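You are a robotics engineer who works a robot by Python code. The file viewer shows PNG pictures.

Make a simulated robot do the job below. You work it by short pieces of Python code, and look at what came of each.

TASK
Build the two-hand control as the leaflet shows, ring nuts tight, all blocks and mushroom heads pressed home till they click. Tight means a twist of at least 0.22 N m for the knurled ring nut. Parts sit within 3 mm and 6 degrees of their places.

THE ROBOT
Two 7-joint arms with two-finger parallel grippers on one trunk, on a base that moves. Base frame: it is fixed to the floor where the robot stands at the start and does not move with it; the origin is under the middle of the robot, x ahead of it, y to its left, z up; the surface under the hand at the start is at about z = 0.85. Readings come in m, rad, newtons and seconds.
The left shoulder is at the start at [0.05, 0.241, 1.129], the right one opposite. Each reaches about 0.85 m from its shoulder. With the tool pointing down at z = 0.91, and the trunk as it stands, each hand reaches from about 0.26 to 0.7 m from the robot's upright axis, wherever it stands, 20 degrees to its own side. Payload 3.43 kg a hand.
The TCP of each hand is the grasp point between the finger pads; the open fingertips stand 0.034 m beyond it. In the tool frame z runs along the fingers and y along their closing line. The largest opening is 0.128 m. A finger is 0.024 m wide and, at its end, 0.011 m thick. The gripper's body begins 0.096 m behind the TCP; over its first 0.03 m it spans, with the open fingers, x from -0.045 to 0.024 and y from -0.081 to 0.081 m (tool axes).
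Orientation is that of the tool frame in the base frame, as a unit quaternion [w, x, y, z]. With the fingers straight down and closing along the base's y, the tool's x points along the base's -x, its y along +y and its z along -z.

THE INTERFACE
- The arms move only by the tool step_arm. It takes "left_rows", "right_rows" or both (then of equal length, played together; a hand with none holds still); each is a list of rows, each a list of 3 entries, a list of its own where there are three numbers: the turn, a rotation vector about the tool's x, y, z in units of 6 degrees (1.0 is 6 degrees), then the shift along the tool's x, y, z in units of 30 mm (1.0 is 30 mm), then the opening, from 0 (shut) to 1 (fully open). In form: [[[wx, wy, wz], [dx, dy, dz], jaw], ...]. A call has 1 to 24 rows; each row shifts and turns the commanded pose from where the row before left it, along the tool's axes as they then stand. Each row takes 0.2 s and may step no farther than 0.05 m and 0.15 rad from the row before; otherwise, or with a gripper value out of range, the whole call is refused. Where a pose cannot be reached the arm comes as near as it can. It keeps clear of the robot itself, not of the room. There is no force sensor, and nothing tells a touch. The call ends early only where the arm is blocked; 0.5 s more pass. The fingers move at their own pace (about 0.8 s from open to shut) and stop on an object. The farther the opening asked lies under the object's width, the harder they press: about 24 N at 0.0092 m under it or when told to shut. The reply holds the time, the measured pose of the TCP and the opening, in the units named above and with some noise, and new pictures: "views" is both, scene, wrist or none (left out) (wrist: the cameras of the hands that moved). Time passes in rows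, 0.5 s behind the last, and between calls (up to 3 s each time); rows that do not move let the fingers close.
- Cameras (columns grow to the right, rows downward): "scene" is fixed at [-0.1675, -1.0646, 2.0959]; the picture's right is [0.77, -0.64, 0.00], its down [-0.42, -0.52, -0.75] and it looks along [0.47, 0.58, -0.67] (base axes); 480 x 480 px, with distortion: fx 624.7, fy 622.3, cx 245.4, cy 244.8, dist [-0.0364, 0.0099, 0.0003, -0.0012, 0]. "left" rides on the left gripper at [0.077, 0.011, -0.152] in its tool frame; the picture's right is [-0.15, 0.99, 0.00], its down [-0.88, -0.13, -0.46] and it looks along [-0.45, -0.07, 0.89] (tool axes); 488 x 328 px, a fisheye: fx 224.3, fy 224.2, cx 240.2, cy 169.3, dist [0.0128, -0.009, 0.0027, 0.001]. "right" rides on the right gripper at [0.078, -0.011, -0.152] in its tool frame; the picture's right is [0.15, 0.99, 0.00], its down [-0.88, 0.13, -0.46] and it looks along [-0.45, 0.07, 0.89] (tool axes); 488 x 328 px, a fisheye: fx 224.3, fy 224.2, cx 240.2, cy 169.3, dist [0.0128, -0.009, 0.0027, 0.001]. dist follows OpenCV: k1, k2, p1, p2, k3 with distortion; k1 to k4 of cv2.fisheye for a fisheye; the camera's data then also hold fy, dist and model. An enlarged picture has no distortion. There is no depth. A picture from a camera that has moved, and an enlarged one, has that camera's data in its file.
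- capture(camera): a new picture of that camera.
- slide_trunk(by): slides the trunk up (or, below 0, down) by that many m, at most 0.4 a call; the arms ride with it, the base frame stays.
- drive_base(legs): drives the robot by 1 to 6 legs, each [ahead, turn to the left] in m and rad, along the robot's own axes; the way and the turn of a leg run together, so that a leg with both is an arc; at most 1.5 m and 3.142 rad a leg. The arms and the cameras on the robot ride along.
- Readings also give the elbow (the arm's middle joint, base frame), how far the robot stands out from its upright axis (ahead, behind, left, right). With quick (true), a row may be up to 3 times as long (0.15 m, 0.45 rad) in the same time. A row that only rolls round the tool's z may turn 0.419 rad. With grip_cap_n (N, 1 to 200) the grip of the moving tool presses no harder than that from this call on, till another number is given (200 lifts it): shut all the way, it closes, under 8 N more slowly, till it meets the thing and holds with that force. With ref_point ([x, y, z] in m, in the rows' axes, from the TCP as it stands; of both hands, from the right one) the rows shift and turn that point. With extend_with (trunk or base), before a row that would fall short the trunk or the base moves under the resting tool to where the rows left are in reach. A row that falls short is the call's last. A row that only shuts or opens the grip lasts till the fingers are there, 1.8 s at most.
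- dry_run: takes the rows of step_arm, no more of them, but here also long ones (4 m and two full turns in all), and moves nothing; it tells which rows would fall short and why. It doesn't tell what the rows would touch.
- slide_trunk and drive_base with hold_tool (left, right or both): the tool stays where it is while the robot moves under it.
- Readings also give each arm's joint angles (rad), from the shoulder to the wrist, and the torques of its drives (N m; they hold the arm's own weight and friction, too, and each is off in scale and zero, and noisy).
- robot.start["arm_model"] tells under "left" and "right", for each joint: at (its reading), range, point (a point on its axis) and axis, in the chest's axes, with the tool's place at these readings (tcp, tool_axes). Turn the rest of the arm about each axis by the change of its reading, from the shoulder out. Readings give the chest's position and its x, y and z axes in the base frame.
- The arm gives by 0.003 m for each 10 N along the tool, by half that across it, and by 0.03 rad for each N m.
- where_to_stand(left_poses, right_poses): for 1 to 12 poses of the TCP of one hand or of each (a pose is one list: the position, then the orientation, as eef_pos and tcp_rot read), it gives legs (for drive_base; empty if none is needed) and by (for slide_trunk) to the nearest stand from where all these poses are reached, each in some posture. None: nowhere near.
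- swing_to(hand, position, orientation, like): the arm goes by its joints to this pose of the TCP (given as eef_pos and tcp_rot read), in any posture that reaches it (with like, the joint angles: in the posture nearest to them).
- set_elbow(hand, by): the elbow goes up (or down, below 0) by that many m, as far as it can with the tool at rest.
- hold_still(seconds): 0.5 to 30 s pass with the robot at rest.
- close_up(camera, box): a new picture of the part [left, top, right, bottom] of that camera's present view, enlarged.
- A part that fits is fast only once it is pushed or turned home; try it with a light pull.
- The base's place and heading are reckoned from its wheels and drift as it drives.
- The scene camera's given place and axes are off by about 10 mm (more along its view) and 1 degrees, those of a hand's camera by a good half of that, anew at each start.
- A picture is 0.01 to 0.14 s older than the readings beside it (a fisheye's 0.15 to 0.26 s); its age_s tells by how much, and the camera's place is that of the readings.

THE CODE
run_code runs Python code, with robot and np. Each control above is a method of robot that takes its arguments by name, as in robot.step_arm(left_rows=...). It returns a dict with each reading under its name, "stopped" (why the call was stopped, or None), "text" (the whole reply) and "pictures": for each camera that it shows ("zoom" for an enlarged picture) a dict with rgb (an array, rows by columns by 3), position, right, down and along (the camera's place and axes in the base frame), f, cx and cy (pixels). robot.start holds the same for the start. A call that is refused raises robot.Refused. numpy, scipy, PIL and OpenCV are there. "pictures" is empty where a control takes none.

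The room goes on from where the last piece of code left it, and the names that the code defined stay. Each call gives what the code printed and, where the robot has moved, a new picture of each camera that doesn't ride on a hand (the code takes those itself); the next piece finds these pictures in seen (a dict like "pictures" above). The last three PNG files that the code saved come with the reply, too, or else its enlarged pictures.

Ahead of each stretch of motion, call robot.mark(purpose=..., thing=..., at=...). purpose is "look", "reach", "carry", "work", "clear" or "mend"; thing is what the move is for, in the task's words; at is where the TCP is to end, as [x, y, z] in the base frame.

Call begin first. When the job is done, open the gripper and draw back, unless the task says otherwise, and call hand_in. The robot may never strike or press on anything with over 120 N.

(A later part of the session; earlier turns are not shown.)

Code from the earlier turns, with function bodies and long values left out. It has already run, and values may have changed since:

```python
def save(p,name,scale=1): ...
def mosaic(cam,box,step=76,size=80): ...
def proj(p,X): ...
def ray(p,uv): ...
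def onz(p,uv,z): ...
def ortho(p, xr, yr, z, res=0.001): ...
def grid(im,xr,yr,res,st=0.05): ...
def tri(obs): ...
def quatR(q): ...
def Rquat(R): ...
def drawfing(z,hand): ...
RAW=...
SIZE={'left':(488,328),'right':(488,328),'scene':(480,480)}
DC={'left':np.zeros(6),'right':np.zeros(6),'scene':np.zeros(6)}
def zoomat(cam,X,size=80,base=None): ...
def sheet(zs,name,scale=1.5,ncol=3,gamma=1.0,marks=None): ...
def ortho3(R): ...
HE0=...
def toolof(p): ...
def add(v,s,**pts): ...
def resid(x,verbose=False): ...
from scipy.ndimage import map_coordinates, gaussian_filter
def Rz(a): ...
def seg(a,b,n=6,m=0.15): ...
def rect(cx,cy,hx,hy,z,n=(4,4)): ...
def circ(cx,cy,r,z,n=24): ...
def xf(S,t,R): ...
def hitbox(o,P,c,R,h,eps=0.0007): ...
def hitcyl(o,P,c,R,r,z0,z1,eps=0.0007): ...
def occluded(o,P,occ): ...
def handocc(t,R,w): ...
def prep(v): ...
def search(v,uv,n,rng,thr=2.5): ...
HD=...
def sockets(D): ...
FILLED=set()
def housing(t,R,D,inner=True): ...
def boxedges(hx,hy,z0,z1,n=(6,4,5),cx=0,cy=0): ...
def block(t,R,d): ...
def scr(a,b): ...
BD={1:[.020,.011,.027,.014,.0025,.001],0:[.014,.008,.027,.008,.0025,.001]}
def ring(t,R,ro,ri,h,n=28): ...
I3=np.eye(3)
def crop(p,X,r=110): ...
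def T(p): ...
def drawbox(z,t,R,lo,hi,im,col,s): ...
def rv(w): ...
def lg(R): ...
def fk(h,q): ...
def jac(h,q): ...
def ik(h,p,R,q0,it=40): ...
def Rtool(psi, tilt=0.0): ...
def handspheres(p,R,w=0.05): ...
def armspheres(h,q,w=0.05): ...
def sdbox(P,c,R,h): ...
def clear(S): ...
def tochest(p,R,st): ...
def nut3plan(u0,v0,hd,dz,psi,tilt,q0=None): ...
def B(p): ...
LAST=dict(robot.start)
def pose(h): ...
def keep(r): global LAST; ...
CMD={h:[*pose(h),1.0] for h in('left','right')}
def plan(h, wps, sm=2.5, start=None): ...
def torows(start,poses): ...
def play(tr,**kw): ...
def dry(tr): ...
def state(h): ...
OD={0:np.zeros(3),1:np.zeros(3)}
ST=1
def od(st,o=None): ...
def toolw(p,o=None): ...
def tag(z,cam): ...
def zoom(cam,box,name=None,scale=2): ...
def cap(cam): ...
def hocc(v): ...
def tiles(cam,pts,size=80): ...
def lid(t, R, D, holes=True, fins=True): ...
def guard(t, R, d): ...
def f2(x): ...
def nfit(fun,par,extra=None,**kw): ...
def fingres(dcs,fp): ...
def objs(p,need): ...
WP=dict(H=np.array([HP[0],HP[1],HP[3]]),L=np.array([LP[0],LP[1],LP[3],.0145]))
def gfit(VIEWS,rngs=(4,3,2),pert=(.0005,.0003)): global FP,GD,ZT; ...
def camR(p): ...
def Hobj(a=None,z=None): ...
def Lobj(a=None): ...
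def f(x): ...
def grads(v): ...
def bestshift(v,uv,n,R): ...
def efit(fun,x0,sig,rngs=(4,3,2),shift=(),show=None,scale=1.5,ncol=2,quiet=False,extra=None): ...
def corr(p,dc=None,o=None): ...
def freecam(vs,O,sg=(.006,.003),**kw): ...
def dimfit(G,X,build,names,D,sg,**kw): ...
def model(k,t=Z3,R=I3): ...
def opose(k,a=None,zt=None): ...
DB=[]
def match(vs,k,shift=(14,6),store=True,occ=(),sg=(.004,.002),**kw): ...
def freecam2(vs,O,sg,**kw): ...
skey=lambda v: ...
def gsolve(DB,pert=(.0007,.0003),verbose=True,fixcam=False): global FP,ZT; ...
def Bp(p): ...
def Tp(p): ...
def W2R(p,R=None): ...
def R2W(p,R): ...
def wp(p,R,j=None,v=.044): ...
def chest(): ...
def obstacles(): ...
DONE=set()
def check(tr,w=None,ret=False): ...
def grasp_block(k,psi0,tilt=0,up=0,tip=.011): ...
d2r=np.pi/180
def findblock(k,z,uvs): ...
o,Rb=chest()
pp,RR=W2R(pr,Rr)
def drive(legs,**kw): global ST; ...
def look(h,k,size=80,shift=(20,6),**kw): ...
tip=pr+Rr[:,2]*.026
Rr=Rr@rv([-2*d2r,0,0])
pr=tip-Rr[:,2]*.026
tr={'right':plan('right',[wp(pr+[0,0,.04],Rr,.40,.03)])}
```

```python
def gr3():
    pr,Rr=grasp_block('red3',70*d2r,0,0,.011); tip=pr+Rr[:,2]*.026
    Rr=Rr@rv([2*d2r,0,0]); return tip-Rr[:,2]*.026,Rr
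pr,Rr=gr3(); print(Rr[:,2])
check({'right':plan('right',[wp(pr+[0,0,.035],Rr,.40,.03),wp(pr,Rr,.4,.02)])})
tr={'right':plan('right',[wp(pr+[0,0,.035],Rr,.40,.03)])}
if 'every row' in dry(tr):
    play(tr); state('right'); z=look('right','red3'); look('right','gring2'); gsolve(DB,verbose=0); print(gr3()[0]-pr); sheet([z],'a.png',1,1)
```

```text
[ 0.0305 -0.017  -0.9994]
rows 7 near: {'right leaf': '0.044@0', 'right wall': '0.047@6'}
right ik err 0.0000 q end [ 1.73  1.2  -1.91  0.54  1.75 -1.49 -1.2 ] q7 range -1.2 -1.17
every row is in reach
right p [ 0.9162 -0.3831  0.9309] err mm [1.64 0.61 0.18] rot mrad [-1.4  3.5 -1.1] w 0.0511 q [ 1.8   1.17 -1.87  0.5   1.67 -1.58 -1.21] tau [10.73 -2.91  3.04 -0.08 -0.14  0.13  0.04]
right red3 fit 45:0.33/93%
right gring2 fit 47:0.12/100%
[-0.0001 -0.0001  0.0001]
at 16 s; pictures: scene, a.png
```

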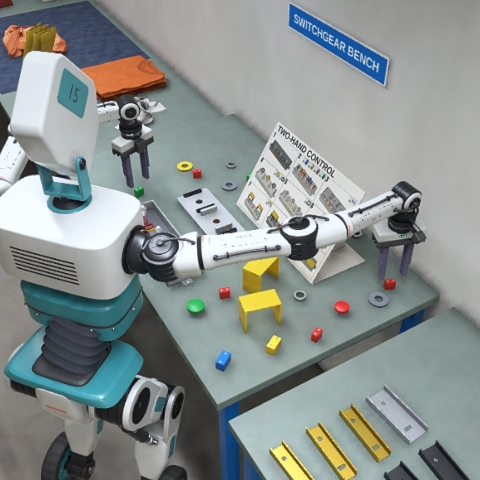

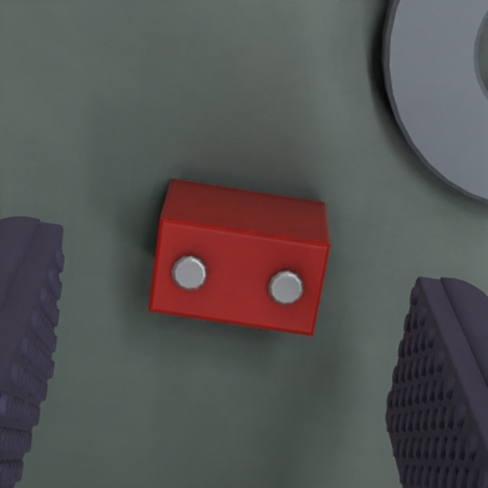

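```python
def still(h,j,n=1): return [[CMD[h][0].copy(),CMD[h][1].copy(),j] for i in range(n)]
def grip(js,**kw): return play({h:still(h,j) for h,j in js.items()},**kw)
def toolcam(v):
    # the camera in the tool's frame
    t,R=HE0[v['cam']]; dc=DC[v['cam']]; q={k:v[k] for k in('f','cx','cy','fy','dist','model','cam','rgb') if k in v}
    q['position']=t+R@dc[3:]; q['right'],q['down'],q['along']=(R@rv(dc[:3])).T; return q
def zoomtool(h,X,size=80):
    uv=proj(toolcam(dict(RAW[h],cam=h)),X)[0]; W,H=SIZE[h]
    x=int(np.clip(round(uv[0]-size/2),0,W-size)); y=int(np.clip(round(uv[1]-size/2),0,H-size)); return zoom(h,[x,y,x+size,y+size])
HELD={}
def fingocc(w): 
    o=[]
    for s in(-1,1): o+=[('b',np.array([0,s*(w/2+.0065),-.03]),I3,(.0122,.0062,.0642)),('b',np.array([0,s*(w/2+.012),-.06]),I3,(.0125,.011,.055))]
    return o+[('b',np.array([0,0,-.125]),I3,(.024,.06,.030))]
def inhand(h,k=None,show=None,sg=(.001,.001,.001,.03,.03,.03),shift=(12,4),cen=(0,0,.015),size=80,pts=None):
    if k is not None:
        t,R=toolw(cap(h)); to,Ro=opose(k); HELD[h]=[k,R.T@(to-t),R.T@Ro]
    k,t0,R0=HELD[h]; vs=[zoomtool(h,t0+R0@np.array(c),size) for c in(pts or [cen])]; fo=fingocc(vs[0]['w']); c0=np.array(cen)
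    def P(x): R=rv(x[3:])@R0; return t0+R0@c0+x[:3]-R@c0,R
    def f(x):
        S,occ=model(k,*P(x)); return [(v,toolcam(v),S,occ+fo) for v in vs]
    x=efit(f,np.zeros(6),sg,shift=shift,show=show); t,R=P(x); HELD[h]=[k,t,R]
    print(h,k,'in hand mm',(t*1e3).round(2),'change',(x*1e3).round(2),'sd',(efit.sd*1e3).round(2),'up',R[:,2].round(4),'x',R[:,0].round(4)); return vs
pr,Rr=gr3(); pl,Rl=grasp_block('green1',-100*d2r,0,0,.011)
robot.mark(purpose='reach',thing='red block and green block',at=pr.tolist())
play({'right':plan('right',[wp(pr-[.001,0,0],Rr,.36,.015)]),'left':plan('left',[wp(pl,Rl,.36,.018)])})
for h in CMD: state(h)
grip({'left':0,'right':0})
for h in CMD: state(h)
inhand('right','red3',show='a.png'); inhand('left','green1',show='b.png');
```

```text
left p [0.6253 0.4235 0.8933] err mm [ 0.61 -1.29 -2.45] rot mrad [-0.6 -1.8  2.4] w 0.0464 q [ 1.6   0.35 -1.62  1.22  1.61 -1.55 -1.08] tau [15.74 -0.18  5.85 -0.28 -0.03 -0.03 -0.1 ]
right p [ 0.915  -0.3835  0.8963] err mm [1.11 0.27 0.51] rot mrad [-1.   4.5 -0.5] w 0.0461 q [ 1.7   1.2  -1.84  0.54  1.71 -1.51 -1.19] tau [ 9.75 -2.18  3.32 -0.79  0.    0.13 -0.01]
left p [0.6253 0.4246 0.8934] err mm [ 0.61 -0.17 -2.36] rot mrad [-1.8 -0.4 -1.3] w 0.0271 q [ 1.6   0.35 -1.62  1.21  1.61 -1.55 -1.09] tau [15.92  0.31  5.9   0.03 -0.02 -0.07 -0.07]
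right p [ 0.915  -0.3833  0.8967] err mm [1.17 0.55 0.91] rot mrad [ 0.1  4.  -0.2] w 0.0269 q [ 1.7   1.2  -1.84  0.54  1.71 -1.51 -1.19] tau [ 9.57 -1.72  3.04 -0.38 -0.18  0.02  0.03]
fit 27:0.14/81%
right red3 in hand mm [-0.03  0.5  45.73] change [-0.64  0.27 -0.18 11.44  8.14 -2.35] sd [0.26 0.13 0.74 8.44 3.6  6.56] up [-0.0063 -0.02   -0.9998] x [ 0.0023  0.9998 -0.02  ]
fit 38:0.29/92%
left green1 in hand mm [ 0.2  -0.41 43.26] change [-0.01  0.25  0.62  4.62 -7.87  1.15] sd [0.23 0.09 0.55 7.83 4.23 6.94] up [ 0.0061  0.0048 -1.    ] x [0.0001 1.     0.0048]
at 19 s; pictures: scene, a.png, b.png
```

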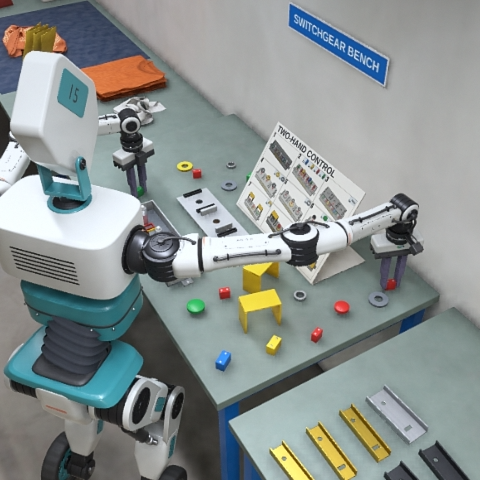

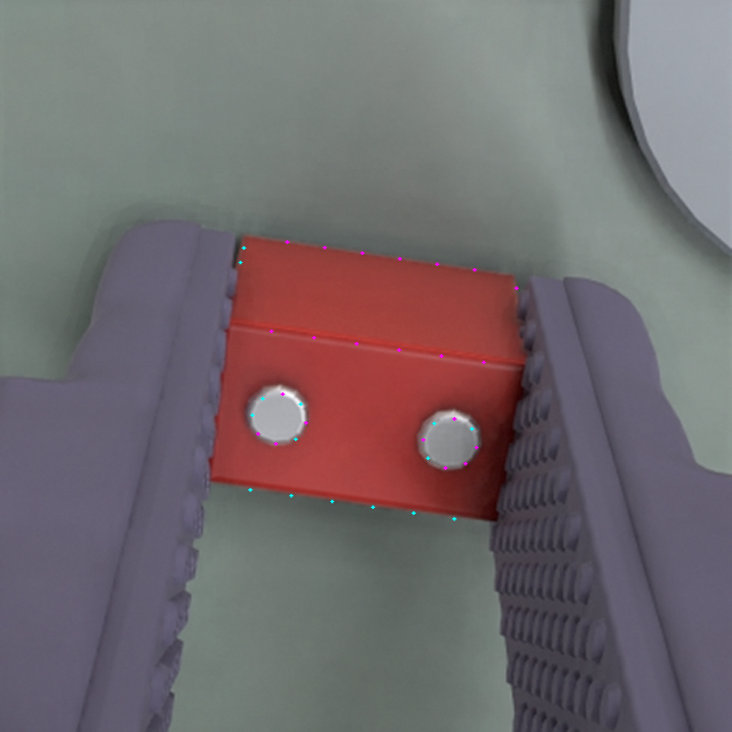

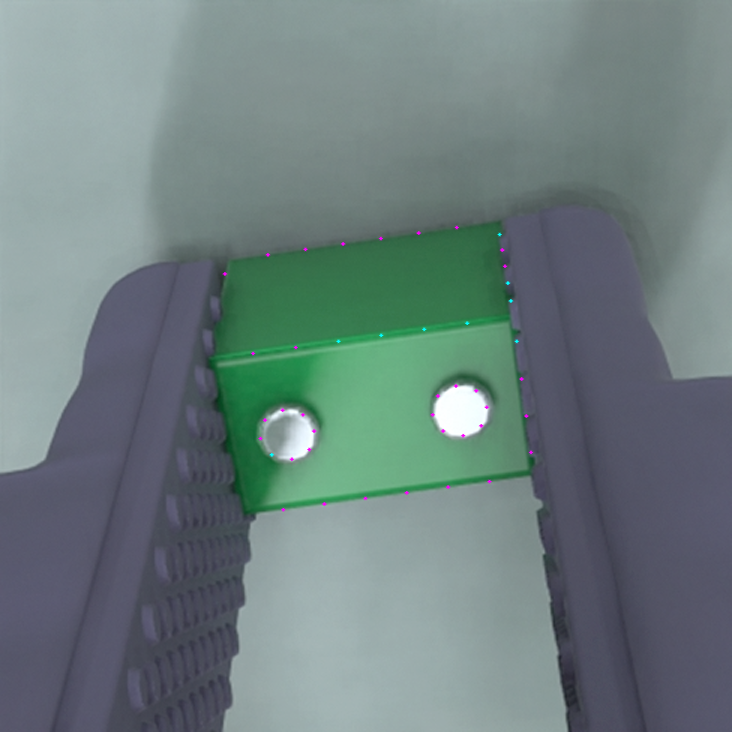

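```python
def prep(v):
    if 'g' not in v:
        if v.get('mode')=='chroma':
            im=np.stack([gaussian_filter(v['rgb'][...,c].astype(float),0.8) for c in range(3)],-1)+8; im=im/im.sum(2,keepdims=True)*600; v['g']=[im[...,c].astype(np.float32) for c in range(3)]
        else:
            im=(v['rgb']/255.)**0.7*255; v['g']=[gaussian_filter(im[...,c],0.8).astype(np.float32) for c in range(3)]
    return v['g']
def chroma(v): 
    q={k:a for k,a in v.items() if k not in('g','gx','gy')}; q['mode']='chroma'; return q
def silh(hx,hy,z0,z1,c,n=10,ins=.00013):
    # outline edges of a box, seen from c (in its frame)
    lo=np.array([-hx+ins,-hy+ins,z0+ins]); hi=np.array([hx-ins,hy-ins,z1-ins]); S=[]
    for a in range(3):
        b,d=[i for i in range(3) if i!=a]
        for sb in(0,1):
            for sd in(0,1):
                vb=c[b]>hi[b] if sb else c[b]<lo[b]; vd=c[d]>hi[d] if sd else c[d]<lo[d]
                if vb!=vd:
                    p=np.zeros(3); p[b]=(lo,hi)[sb][b]; p[d]=(lo,hi)[sd][d]; q=p.copy(); p[a]=lo[a]; q[a]=hi[a]; S.append(seg(p,q,n,.1))
    return np.vstack(S)
def blocksil(k,c,d=None):
    hx,hy,h,sp,sr,sh=BD[k in('blue','yellow')] if d is None else d; S=[silh(hx,hy,0,h,c)]
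    for s in(-1,1):
        C=circ(s*sp,0,sr,h,16); far=((C[:,:2]-[s*sp,0])@(c[:2]-[s*sp,0]))<0; C[far,2]+=sh; S.append(C)
    return np.vstack(S)
BD={1:[.020,.011,.027,.014,.00275,.0006],0:[.014,.008,.027,.008,.00275,.0006]}
def inblock(h,show=None,sg=(.001,.001,.0004,.02,.015,.01),free=False):
    k,t0,R0=HELD[h]; c0=np.array([0,0,.015]); v=chroma(zoomtool(h,t0+R0@c0,80)); cam=toolcam(v); fo=fingocc(v['w']); cl=R0.T@(cam['position']-t0); d0=np.array(BD[k in('blue','yellow')])
    def P(x): R=rv(x[3:6])@R0; return t0+R0@c0+x[:3]-R@c0,R
    x=efit(lambda x:[(v,cam,xf(blocksil(k,cl,d0+x[6:]),*P(x)),fo)],np.zeros(12),list(sg)+[0,0,.001*free,0,.0002,.0002],shift=(12,4),show=show); t,R=P(x); HELD[h]=[k,t,R]
    print(h,k,'in hand mm',(t*1e3).round(2),'change',(x*1e3).round(2),'up',R[:,2].round(4),'x',R[:,0].round(4)); return v
for h,k in(('right','red3'),('left','green1')):
    t,R=toolw(cap(h)); to,Ro=opose(k); HELD[h]=[k,R.T@(to-t),R.T@Ro]; print(HELD[h][1]); inblock(h,show=h+'.png',free=True)
```

```text
[0.0005 0.0004 0.0459]
fit 62:0.32/90%
right red3 in hand mm [ 0.09  0.66 45.78] change [-0.42  0.24 -0.13 -1.27  1.58 -3.83  0.    0.    0.55  0.    0.14  0.09] up [ 0.0002 -0.0327 -0.9995] x [ 0.0039  0.9995 -0.0327]
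[ 0.0003 -0.0006  0.0426]
fit 62:0.23/98%
left green1 in hand mm [ 0.51 -0.49 42.78] change [ 0.08  0.21  0.14  7.7   6.74  1.56  0.    0.   -0.35  0.    0.16  0.05] up [-0.0086  0.0078 -0.9999] x [-0.0003  1.      0.0078]
at 19 s; pictures: right.png, left.png
```

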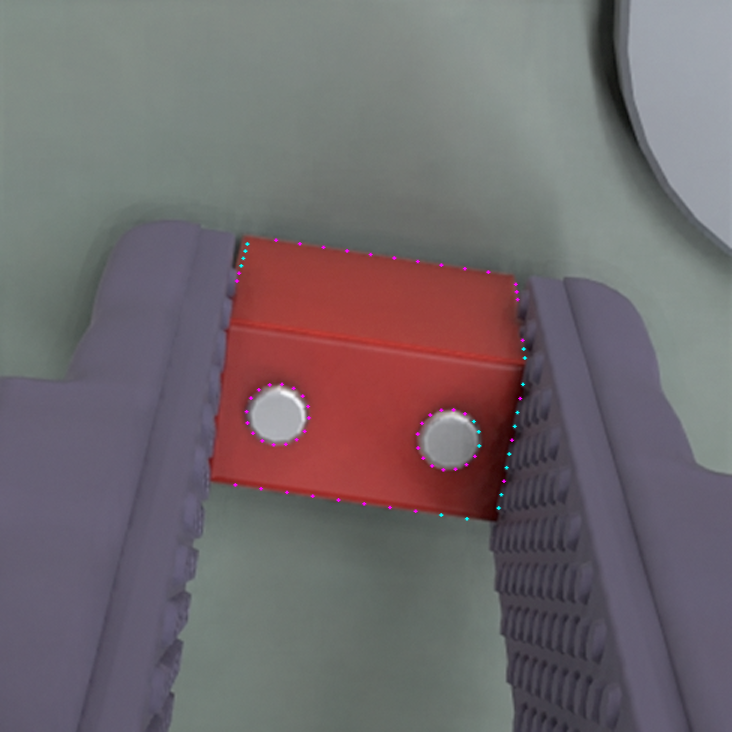

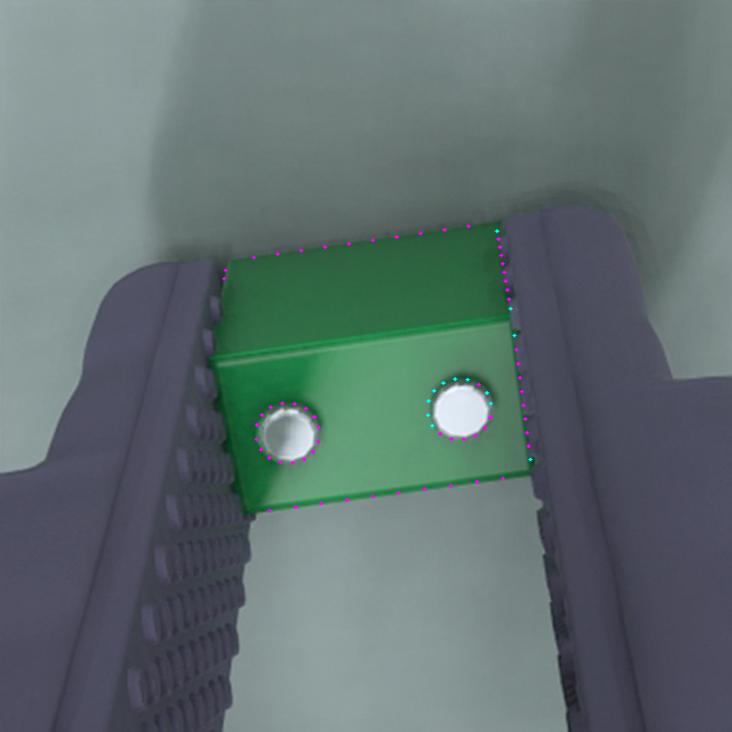

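```python
DONE|={'red3','green1'}
def sockpose(i,z):
    return Bp([0,sockets(HD)[i][0],z]),Rz(WP['H'][2])
def toolfor(h,t,R,psi0,sym=2):
    # tool pose that puts the held part at (t,R); of the part's symmetries, the one with the camera's heading nearest psi0
    k,t0,R0=HELD[h]; best=None
    for a in np.arange(sym)*2*np.pi/sym:
        Rt=R@Rz(a)@R0.T; d=-Rt[:,0]; e=np.cos(np.arctan2(d[1],d[0])-psi0)
        if best is None or e>best[0]: best=(e,t-Rt@t0,Rt)
    return best[1],best[2]
PS={'left':WP['H'][2]-np.pi/2,'right':WP['H'][2]+np.pi/2}
UP=np.array([0,0,1.])
pr,Rr=toolfor('right',*sockpose(3,.022),PS['right']); pl,Rl=toolfor('left',*sockpose(7,.022),PS['left'])
r0=R2W(*CMD['right'][:2]); l0=R2W(*CMD['left'][:2])
tr={'right':plan('right',[wp(r0[0]+[-.005,0,.045],None,None,.03),wp(Bp([.3,-.44,.165]),Rr),wp(Bp([.03,-.12,.165]),Rr),wp(pr+UP*.09,Rr),wp(pr,Rr,None,.025)]),
    'left':plan('left',[wp(l0[0]+UP*.085,None,None,.03),wp(pl+UP*.075,Rl,None,.03),wp(pl,Rl,None,.02)])}
check(tr)
```

```text
rows 24 near: {'left housing': '-0.014@13', 'right wall': '0.048@0', 'right housing': '-0.011@23', 'right guard1': '0.041@11'}
right ik err 0.0000 q end [ 1.82  0.51 -1.72  2.14  1.71 -1.45  0.75] q7 range -1.19 0.75
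left ik err 0.0000 q end [ 1.64  0.36 -1.58  1.66  1.64 -1.57 -0.98] q7 range -1.1 -0.98
every row is in reach
at 19 s; pictures: scene
```

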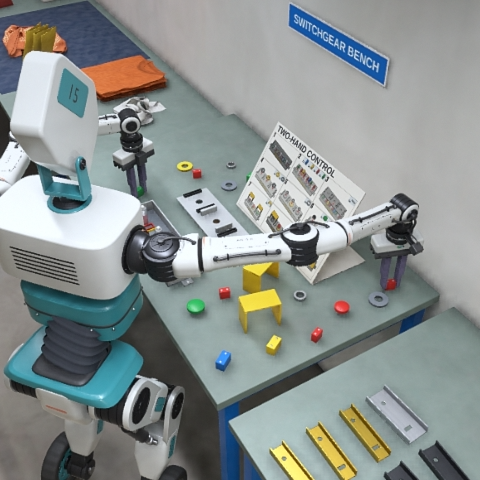

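```python
robot.mark(purpose='carry',thing='red block and green block',at=pr.tolist())
play(tr)
for h in CMD: state(h)
def heldocc(h,v):
    if not HELD.get(h): return []
    k,t0,R0=HELD[h]; t,R=toolw(v); o=model(k,t+R@t0,R@R0)[1]
    return [(a[0],a[1],a[2],tuple(np.array(a[3])+.0008)) if a[0]=='b' else a for a in o]
def hview(h,offs=((0,0),(0,-.06),(0,.06)),size=80,z=.02):
    b=cap(h); t=Tp(toolw(b)[0]); return [zoomat(h,Bp([o[0],np.clip(t[1]+o[1],-.15,.15),z]),size,b) for o in offs]
HV={h:hview(h) for h in CMD}
for h in CMD:
    inblock(h); match(HV[h],'H',shift=(25,8,4),occ=heldocc(h,HV[h][0]),show=h+'.png',ncol=3,scale=1.2,sg=(.006,.003))
gsolve(DB,verbose=2)
```

```text
left p [0.5601 0.3134 0.9134] err mm [ 1.16 -0.06 -2.23] rot mrad [-1.7  1.8 -4.1] w 0.0271 q [ 1.66  0.38 -1.61  1.67  1.66 -1.55 -0.98] tau [13.75 -0.07  6.42 -0.28 -0.02 -0.07 -0.06]
right p [0.5305 0.1485 0.9199] err mm [1.77 1.1  1.35] rot mrad [-0.8  3.8 -1.3] w 0.0269 q [ 1.85  0.49 -1.74  2.13  1.74 -1.43  0.73] tau [12.21  0.84  5.67 -0.32 -0.08 -0.01  0.08]
fit 70:0.33/85%
left green1 in hand mm [ 0.37 -0.58 42.94] change [-0.05 -0.    0.15  5.67 -6.23  1.38  0.    0.    0.    0.    0.06  0.08] up [-0.0023  0.0135 -0.9999] x [-0.0017  0.9999  0.0135]
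fit 21:0.37/90% 47:0.14/97% 19:0.34/94%
fit 72:0.29/87%
right red3 in hand mm [-0.04  0.43 45.57] change [-0.2  -0.11 -0.21  7.82  4.23 -1.22  0.    0.    0.    0.    0.03  0.04] up [-0.0041 -0.0249 -0.9997] x [ 0.005   0.9997 -0.0249]
fit 34:0.33/88% 49:0.26/91% 47:0.16/93%
left [-6.29  4.22  2.17  1.6   1.22  1.46] [0.44 0.42 0.43 0.11 0.2  0.43]
right [-10.24  -4.55  -1.24  -1.45   8.18   3.7 ] [0.43 0.39 0.4  0.11 0.2  0.43]
scene [ 6.09  3.93  2.97 -1.88 -0.05 12.97] [0.22 0.48 0.42 0.8  0.56 0.6 ]
zt [850.79] [0.45]
fp [-0.38  1.11 -0.6 ] [0.05 0.11 0.38]
H [ 533.67  178.85 -162.34] [0.29 0.26 0.61]
left( [-0.41 -0.16 -0.01 -0.05 -0.14  0.26]
od1 [-1.09  4.75 10.73] [0.33 0.31 0.57]
left( [-1.66  0.17 -1.25 -0.69  1.28 -0.73]
right [ 0.3  -1.18 -1.73  0.8  -0.42  0.38]
right [ 0.73 -0.27 -0.23  0.06  0.09 -0.1 ]
right [ 0.71  0.68  1.48  0.48 -0.97  1.01]
left( [ 0.53  0.3  -1.03  0.07 -0.05  0.51]
od2 [-1.37  4.95 12.99] [0.33 0.31 0.57]
right [-1.09  1.25  1.07 -0.95  0.36 -0.62]
left( [ 1.41 -0.81  0.68  0.62 -0.79  1.04]
right [ 0.44  0.45  0.53  0.11  0.2  -0.52]
left( [-0.58 -1.01  1.46 -1.23  0.4  -0.55]
right [-0.38 -0.13 -0.9   0.12  0.13 -0.7 ]
rms [0.3 0.2 0.2 0.3 0.2 0.3 0.5 0.4 0.7 0.4 0.4 0.5 0.4 0.5 0.6 0.4 0.7 0.5 0.7 0.9 0.9 0.5 1.  0.7 0.4 0.7 1.1 1.1 1.1 0.8 0.9 0.6 1.1 0.5 0.6 0.8 0.5
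 1.1 1.1 0.9 0.7 1.2 0.7 0.5 1.  0.6 0.7 1.  1.2 0.8 0.6 1.1 0.9 0.5 0.9 0.9 0.9 0.7 0.9 0.7 0.5 0.6 0.9 0.6 0.9 0.7 0.8 1.1 0.7 0.7 0.7]
at 24 s; pictures: scene, left.png, right.png
```

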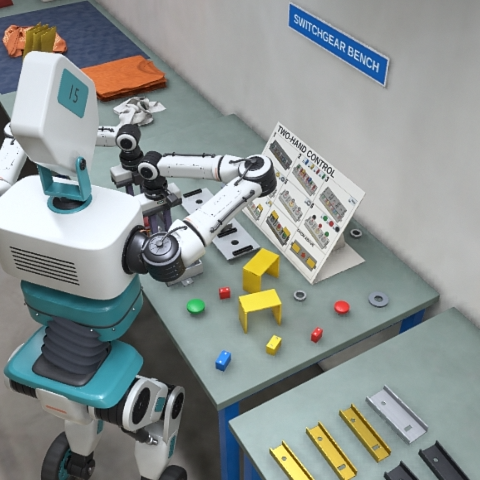

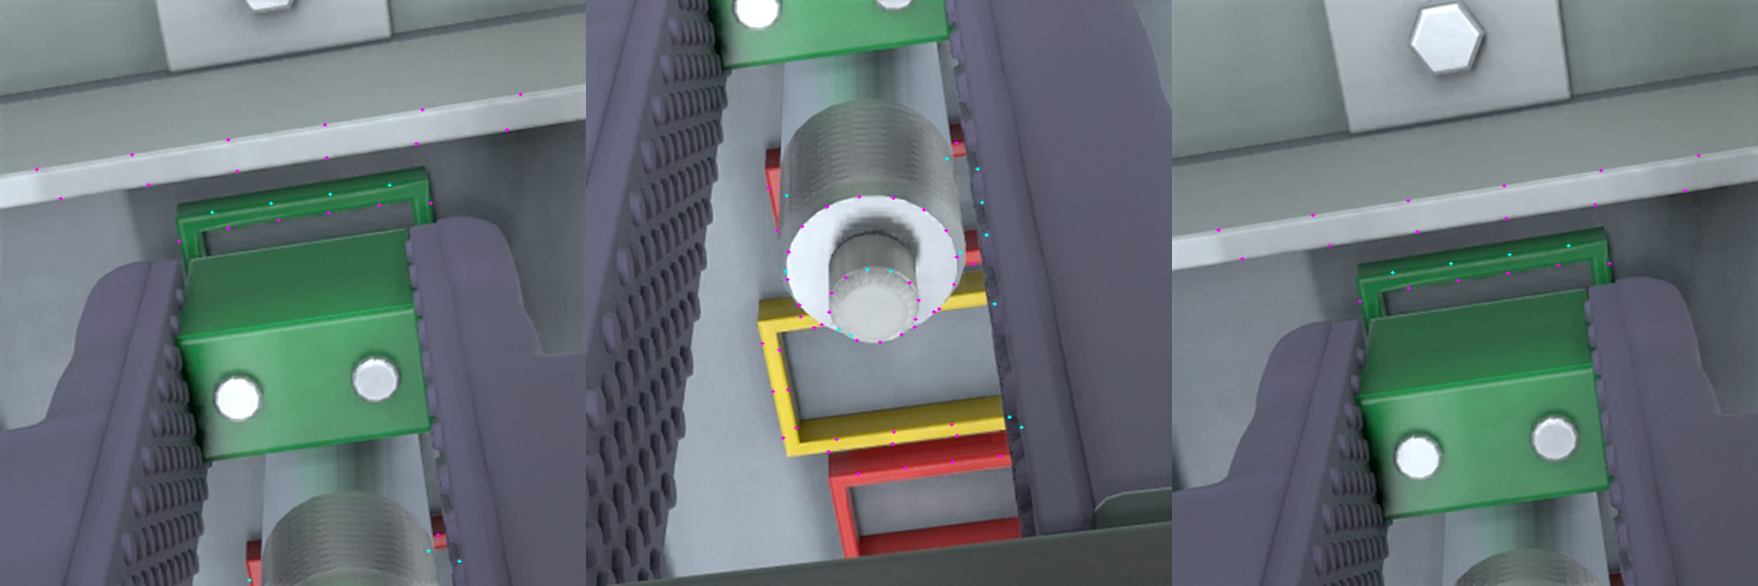

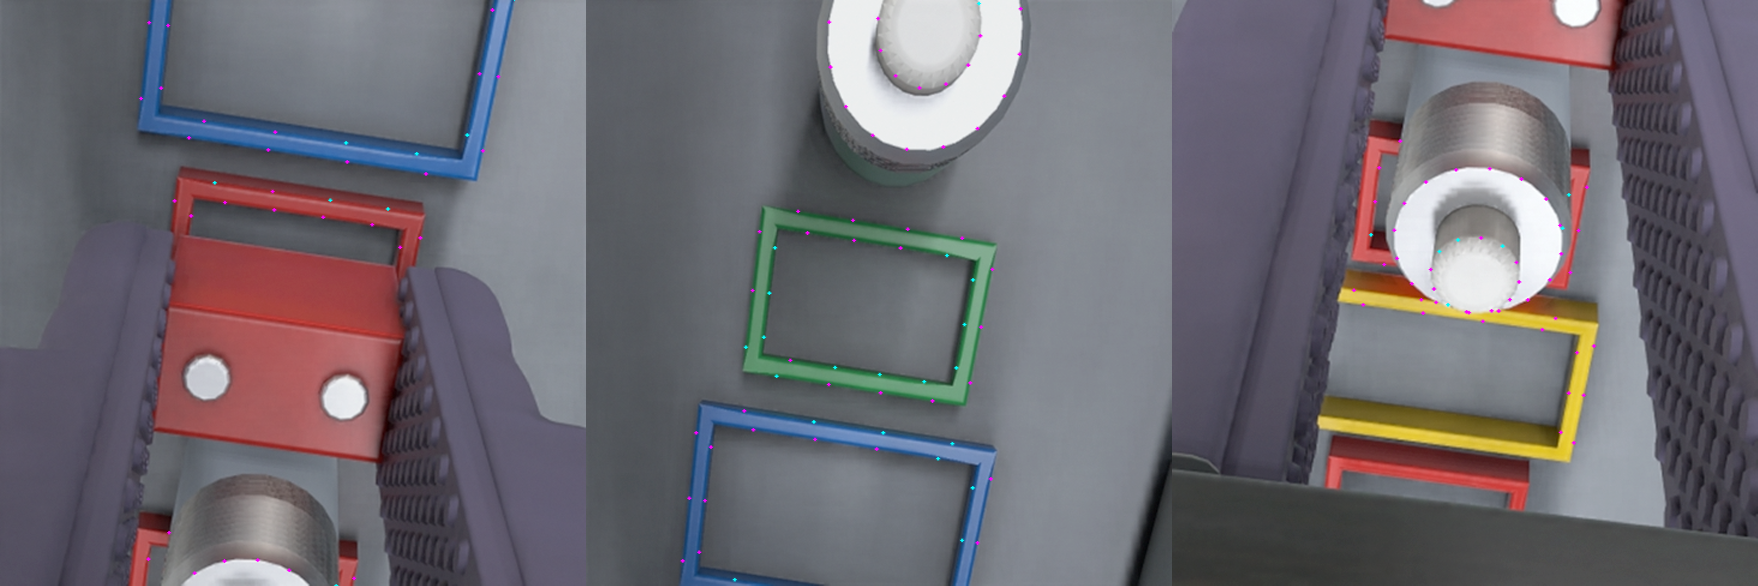

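```python
def socksil(i,c,D,ins=.0001):
    v,col,big=sockets(D)[i]; hx,hy=(D['bx'],D['by']) if big else (D['sx'],D['sy']); cc=c-[0,v,0]; S=[silh(hx,hy,D['zf'],D['zs'],cc,8,ins)]; occ=[]
    ix,iy=hx-D['fw'],hy-D['fw']
    for s in(-1,1):
        if i not in FILLED:
            z=D['zf'] if s*cc[0]<ix else D['zs']-ins; S.append(seg((s*(ix+ins*(z>D['zf'])),-iy,z),(s*(ix+ins*(z>D['zf'])),iy,z),8,.08))
            z=D['zf'] if s*cc[1]<iy else D['zs']-ins; S.append(seg((-ix,s*(iy+ins*(z>D['zf'])),z),(ix,s*(iy+ins*(z>D['zf'])),z),10,.08))
        zc=(D['zf']+D['zs'])/2; hz=(D['zs']-D['zf'])/2+.0003; w=D['fw']/2
        occ+=[('b',np.array([s*(hx-w),v,zc]),I3,(w-.0002,hy-.0002,hz-.0004)),('b',np.array([0,v+s*(hy-w),zc]),I3,(hx-.0002,w-.0002,hz-.0004))]
    S=np.vstack(S); S[:,1]+=v; return S,occ
def hgray(D):
    S=[rect(0,0,D['ha'],D['hb'],D['zr'],(14,50)),rect(0,0,D['ha']-D['wall'],D['hb']-D['wall'],D['zr'],(14,50))]
    for v in(-D['pv'],0,D['pv']): S.append(circ(0,v,D['pr'],D['pz'],28))
    return np.vstack(S)
def relH(h,vs=None,show=None,free=False,sg=(.0015,.0012),shift=(20,6)):
    # corrected world pose of the tool, from the housing in its camera
    vs=vs or hview(h); cs=[chroma(v) for v in vs]; t,R=opose('H'); v0=vs[0]; c0=corr(v0); cl=R.T@(c0['position']-t)
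    occ=[a if a[0]=='b' else (a[0],a[1],a[2],a[3]+(.0004 if a[3]<.007 else 0),a[4],a[5]+(.001 if a[3]<.007 else 0)) for a in housing(t,R,HD)[1]]
    tw,Rw=toolw(v0); fo=[('b',tw+Rw@a[1],Rw,np.array(a[3])+.0008) for a in fingocc(v0['w'])]; occ=occ+fo+heldocc(h,v0)
    so=sum([[('b',t+R@a[1],R,a[3]) for a in socksil(i,cl,HD)[1]] for i in range(8)],[]); cache={}
    fat=[('c',t+R@[0,v,0],R,.0112,0,HD['pz']) for v in(-.115,0,.115)]
    piv=tw+Rw[:,2]*.04
    def cam(v,x):
        c=corr(v); Q=rv(x[:3]); c['position']=piv+Q@(c['position']-piv)+x[3:6]
        for k in('right','down','along'): c[k]=Q@c[k]
        return c
    def f(x):
        k=x[6:].tobytes()
        if k not in cache:
            D=dict(HD,zf=HD['zf']+x[6],zr=HD['zr']+x[7],pz=HD['pz']+x[8],pr=HD['pr']+x[9]); cache[k]=(xf(np.vstack([socksil(i,cl,D)[0] for i in range(8)]),t,R),xf(hgray(D),t,R))
        a,b=cache[k]; return [(v,cam(v,x),a,occ+so+fat) for v in cs]+[(v,cam(v,x),b,occ) for v in vs]
    x=efit(f,np.zeros(10),[sg[0]]*3+[sg[1]]*3+[.001*free]*3+[.0002*free],shift=shift,show=show,ncol=3,scale=1.2)
    Q=rv(x[:3]); print(h,'tool fix',(x*1e3).round(2),'sd',(efit.sd*1e3).round(2)); relH.x=x
    return piv+Q@(tw-piv)+x[3:6],Q@Rw
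def offs(h,tool,i):
    k,t0,R0=HELD[h]; t,R=tool; ts,Rs=sockpose(i,0); d=Rs.T@(t+R@t0-ts); Q=Rs.T@R@R0
    if Q[0,0]<0: Q=Q@Rz(np.pi)
    print(h,k,'bottom vs socket mm',(d*1e3).round(2),'rot mrad',(lg(Q)*1e3).round(1)); return d,lg(Q)
TW={}
for h,i in(('left',7),('right',3)):
    TW[h]=relH(h,HV[h],show=h+'.png',free=True); offs(h,TW[h],i); offs(h,toolw(HV[h][0]),i)
```

```text
fit 48:0.22/91% 66:0.44/92% 37:0.18/94% 23:0.45/100% 21:0.11/100% 23:0.40/100%
left tool fix [ 0.09  0.28 -1.92 -1.45  0.13  0.05  0.19 -0.21 -0.55 -0.03] sd [1.23 0.85 0.57 0.04 0.07 0.22 0.13 0.2  0.2  0.04]
left green1 bottom vs socket mm [-1.32 -0.46 19.67] rot mrad [-8.2  7.5 -6.7]
left green1 bottom vs socket mm [ 0.13 -0.35 19.62] rot mrad [-8.2  7.2 -4.8]
fit 89:0.27/98% 109:0.32/92% 49:0.24/100% 7:0.05/100% 4:0.22/100% 12:0.13/100%
right tool fix [ 0.97  0.47  0.53 -0.13 -0.1  -0.5  -0.32 -0.   -1.13  0.01] sd [1.06 0.89 0.38 0.02 0.03 0.16 0.19 1.   0.25 0.07]
right red3 bottom vs socket mm [ 0.77  1.08 23.06] rot mrad [-4.9 -3.6  1.1]
right red3 bottom vs socket mm [ 0.89  1.19 23.56] rot mrad [-5.8 -4.2  0.6]
at 24 s; pictures: left.png, right.png
```

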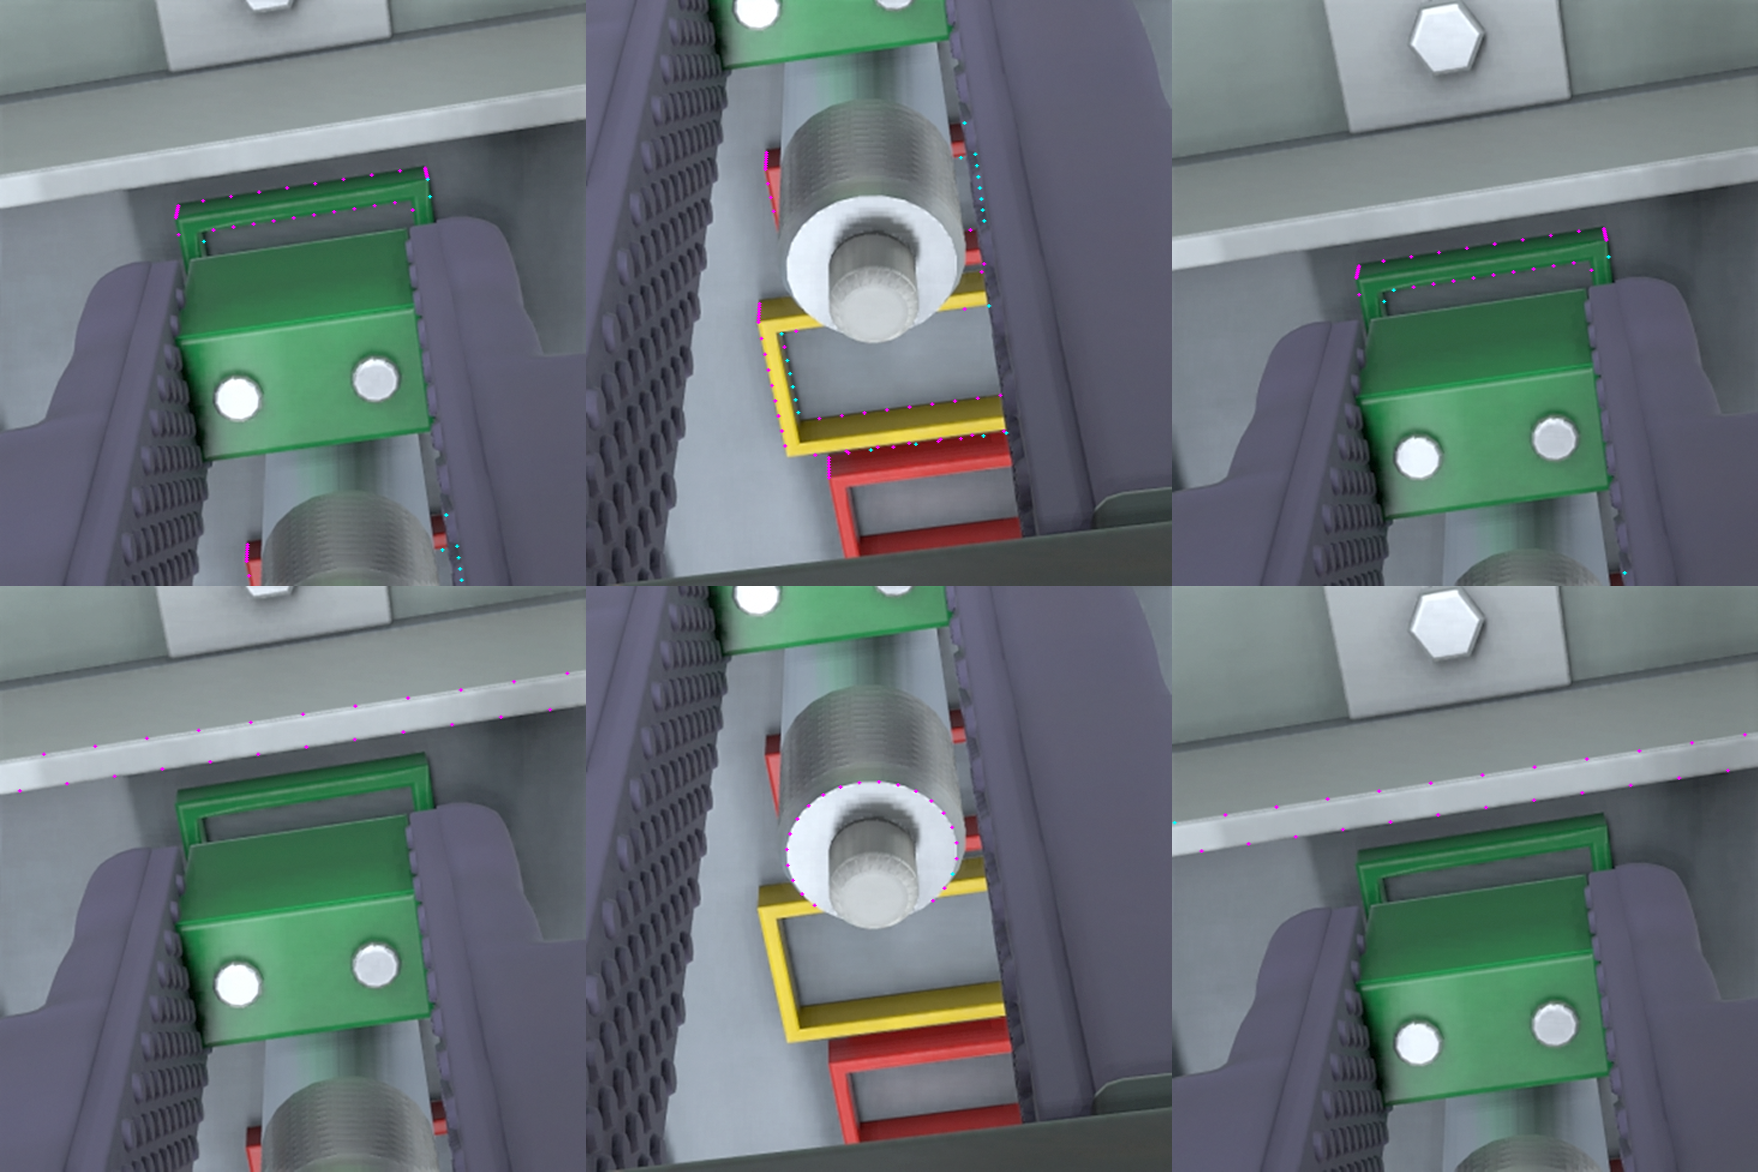

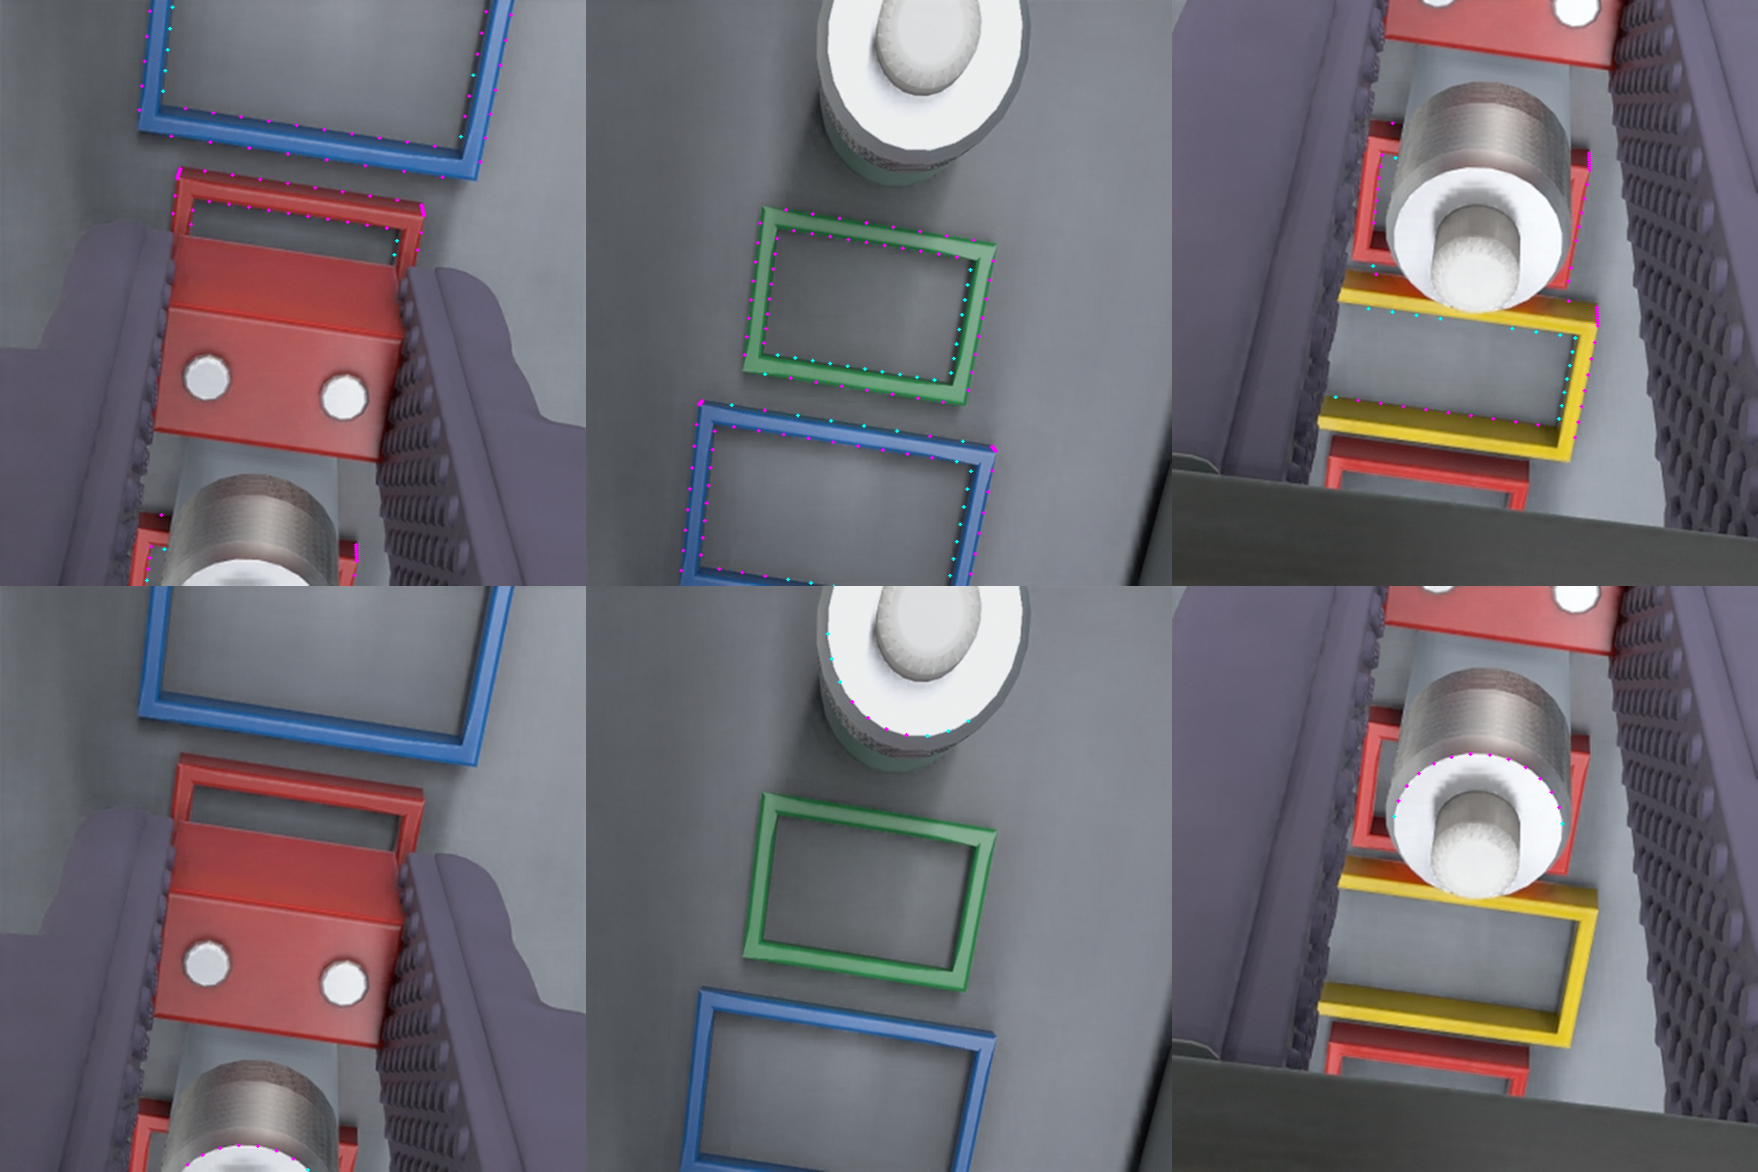

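```python
HD['pz']=.0637
def aim(h,tool,t,R,rot=1.0,sym=2):
    # commanded pose (robot's frame) that brings the held part from where it is measured to (t,R)
    d=-tool[1][:,0]; p2,R2=toolfor(h,t,R,np.arctan2(d[1],d[0]),sym); dR=rv(lg(R2@tool[1].T)*np.array(rot)); k,t0,R0=HELD[h]
    R2=dR@tool[1]; p2=t-R2@t0; c=R2W(*CMD[h][:2]); return c[0]+p2-tool[0],dR@c[1]
SK={'left':7,'right':3}
def lower(hs,z,v=.006):
    tr={}
    for h in hs:
        p,R=aim(h,TW[h],*sockpose(SK[h],z),rot=(.5,.5,1)); tr[h]=plan(h,[wp(p,R,None,v)],sm=1.5)
    play(tr)
def meas(h,show=None):
    TW[h]=relH(h,show=show); return offs(h,TW[h],SK[h])
lower(CMD,.014)
for h in CMD: state(h); meas(h)
sheet([zoomtool(h,[0,0,.04],60) for h in CMD],'a.png',1.5,2)
```

```text
left p [0.5619 0.3128 0.9072] err mm [ 1.69 -0.75 -2.7 ] rot mrad [-0.1 -1.  -3.7] w 0.0271 q [ 1.65  0.37 -1.61  1.67  1.64 -1.54 -0.97] tau [13.54  0.64  6.54 -0.11 -0.01 -0.06 -0.07]
fit 46:0.33/93% 53:0.25/96% 34:0.29/94% 22:0.38/100% 22:0.32/95% 23:0.36/95%
left tool fix [ 1.89  1.18 -0.01 -1.3  -0.04  0.5   0.    0.    0.    0.  ] sd [0.68 0.87 0.58 0.04 0.05 0.13 0.   0.   0.   0.  ]
left green1 bottom vs socket mm [ 0.92 -0.64 13.99] rot mrad [-0.4  2.4  2.3]
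right p [0.5286 0.1475 0.9119] err mm [0.76 1.12 2.4 ] rot mrad [-3.7  2.2 -1. ] w 0.0269 q [ 1.83  0.5  -1.76  2.14  1.71 -1.42  0.74] tau [11.54  0.19  5.61 -0.62 -0.06  0.02  0.02]
fit 79:0.26/100% 103:0.42/89% 37:0.41/97% - 16:0.18/100% 22:0.16/100%
right tool fix [ 1.29  0.46  0.79  0.71 -0.65 -0.8   0.    0.    0.    0.  ] sd [0.72 0.62 0.35 0.02 0.03 0.08 0.   0.   0.   0.  ]
right red3 bottom vs socket mm [ 0.01 -0.68 14.75] rot mrad [-4.7 -3.9  0.6]
at 25 s; pictures: scene, a.png
```

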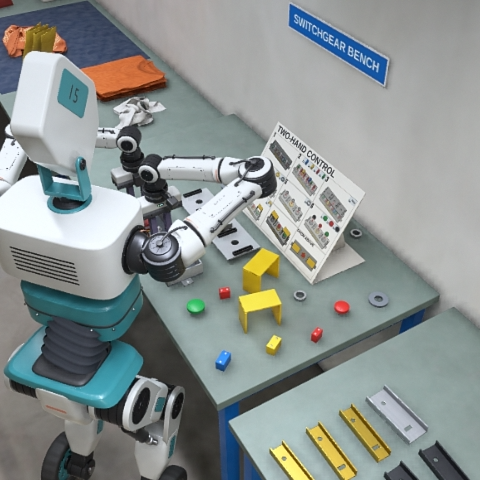

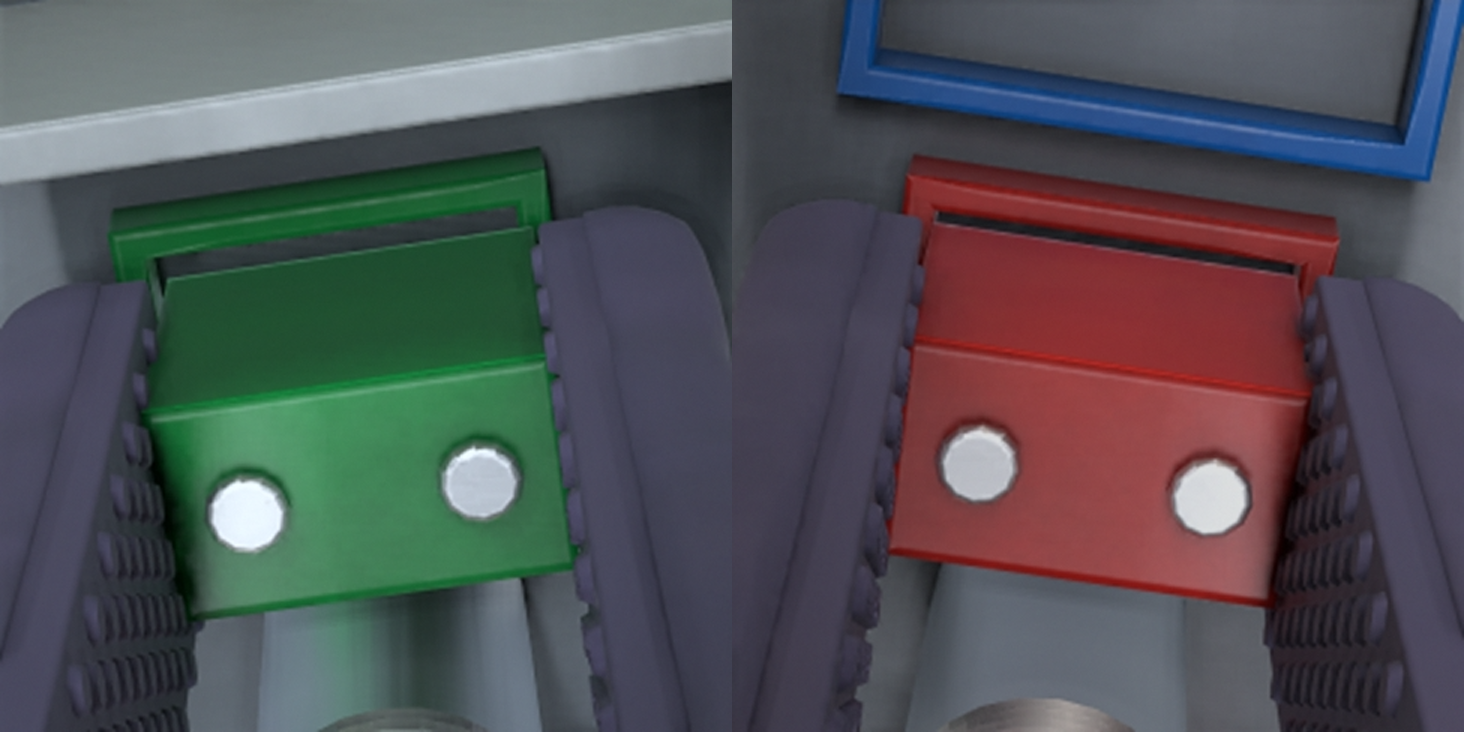

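```python
for h in CMD: state(h); meas(h)
sheet([np.zeros((8,8,3),np.uint8)],'a.png',.05,1)
```

```text
left p [0.5619 0.3128 0.9072] err mm [ 1.69 -0.75 -2.7 ] rot mrad [-0.1 -1.  -3.7] w 0.0271 q [ 1.65  0.37 -1.61  1.67  1.64 -1.54 -0.97] tau [13.54  0.64  6.54 -0.11 -0.01 -0.06 -0.07]
fit 45:0.31/95% 54:0.26/96% 34:0.32/94% 22:0.37/100% 22:0.32/90% 23:0.32/95%
left tool fix [ 1.9   1.2   0.01 -1.3  -0.04  0.5   0.    0.    0.    0.  ] sd [0.68 0.87 0.57 0.04 0.05 0.13 0.   0.   0.   0.  ]
left green1 bottom vs socket mm [ 0.92 -0.64 13.99] rot mrad [-0.4  2.4  2.3]
right p [0.5286 0.1475 0.9119] err mm [0.76 1.12 2.4 ] rot mrad [-3.7  2.2 -1. ] w 0.0269 q [ 1.83  0.5  -1.76  2.14  1.71 -1.42  0.74] tau [11.54  0.19  5.61 -0.62 -0.06  0.02  0.02]
fit 80:0.23/100% 104:0.45/88% 38:0.41/97% - 16:0.18/100% 22:0.16/100%
right tool fix [ 1.29  0.45  0.79  0.71 -0.65 -0.79  0.    0.    0.    0.  ] sd [0.72 0.62 0.35 0.02 0.03 0.08 0.   0.   0.   0.  ]
right red3 bottom vs socket mm [ 0.01 -0.68 14.76] rot mrad [-4.7 -3.9  0.6]
Traceback (most recent call last):
  File "code42", line 3, in <module>
    sheet([np.zeros((8,8,3),np.uint8)],'a.png',.05,1)
    ~~~~~^^^^^^^^^^^^^^^^^^^^^^^^^^^^^^^^^^^^^^^^^^^^
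  File "code10", line 34, in sheet
    im=cv2.resize(im,(int(488*scale),int(488*scale)),interpolation=cv2.INTER_CUBIC) if im.shape[0]==im.shape[1]==488 else cv2.resize(im,None,fx=scale,fy=scale,interpolation=cv2.INTER_CUBIC)
                                                                                                                          ~~~~~~~~~~^^^^^^^^^^^^^^^^^^^^^^^^^^^^^^^^^^^^^^^^^^^^^^^^^^^^^^^^^
cv2.error: OpenCV(4.12.0) /io/opencv/modules/imgproc/src/resize.cpp:4214: error: (-215:Assertion failed) !dsize.empty() in function 'resize'
at 25 s; pictures: 223_zoom.png, 224_zoom.png, 225_zoom.png
```

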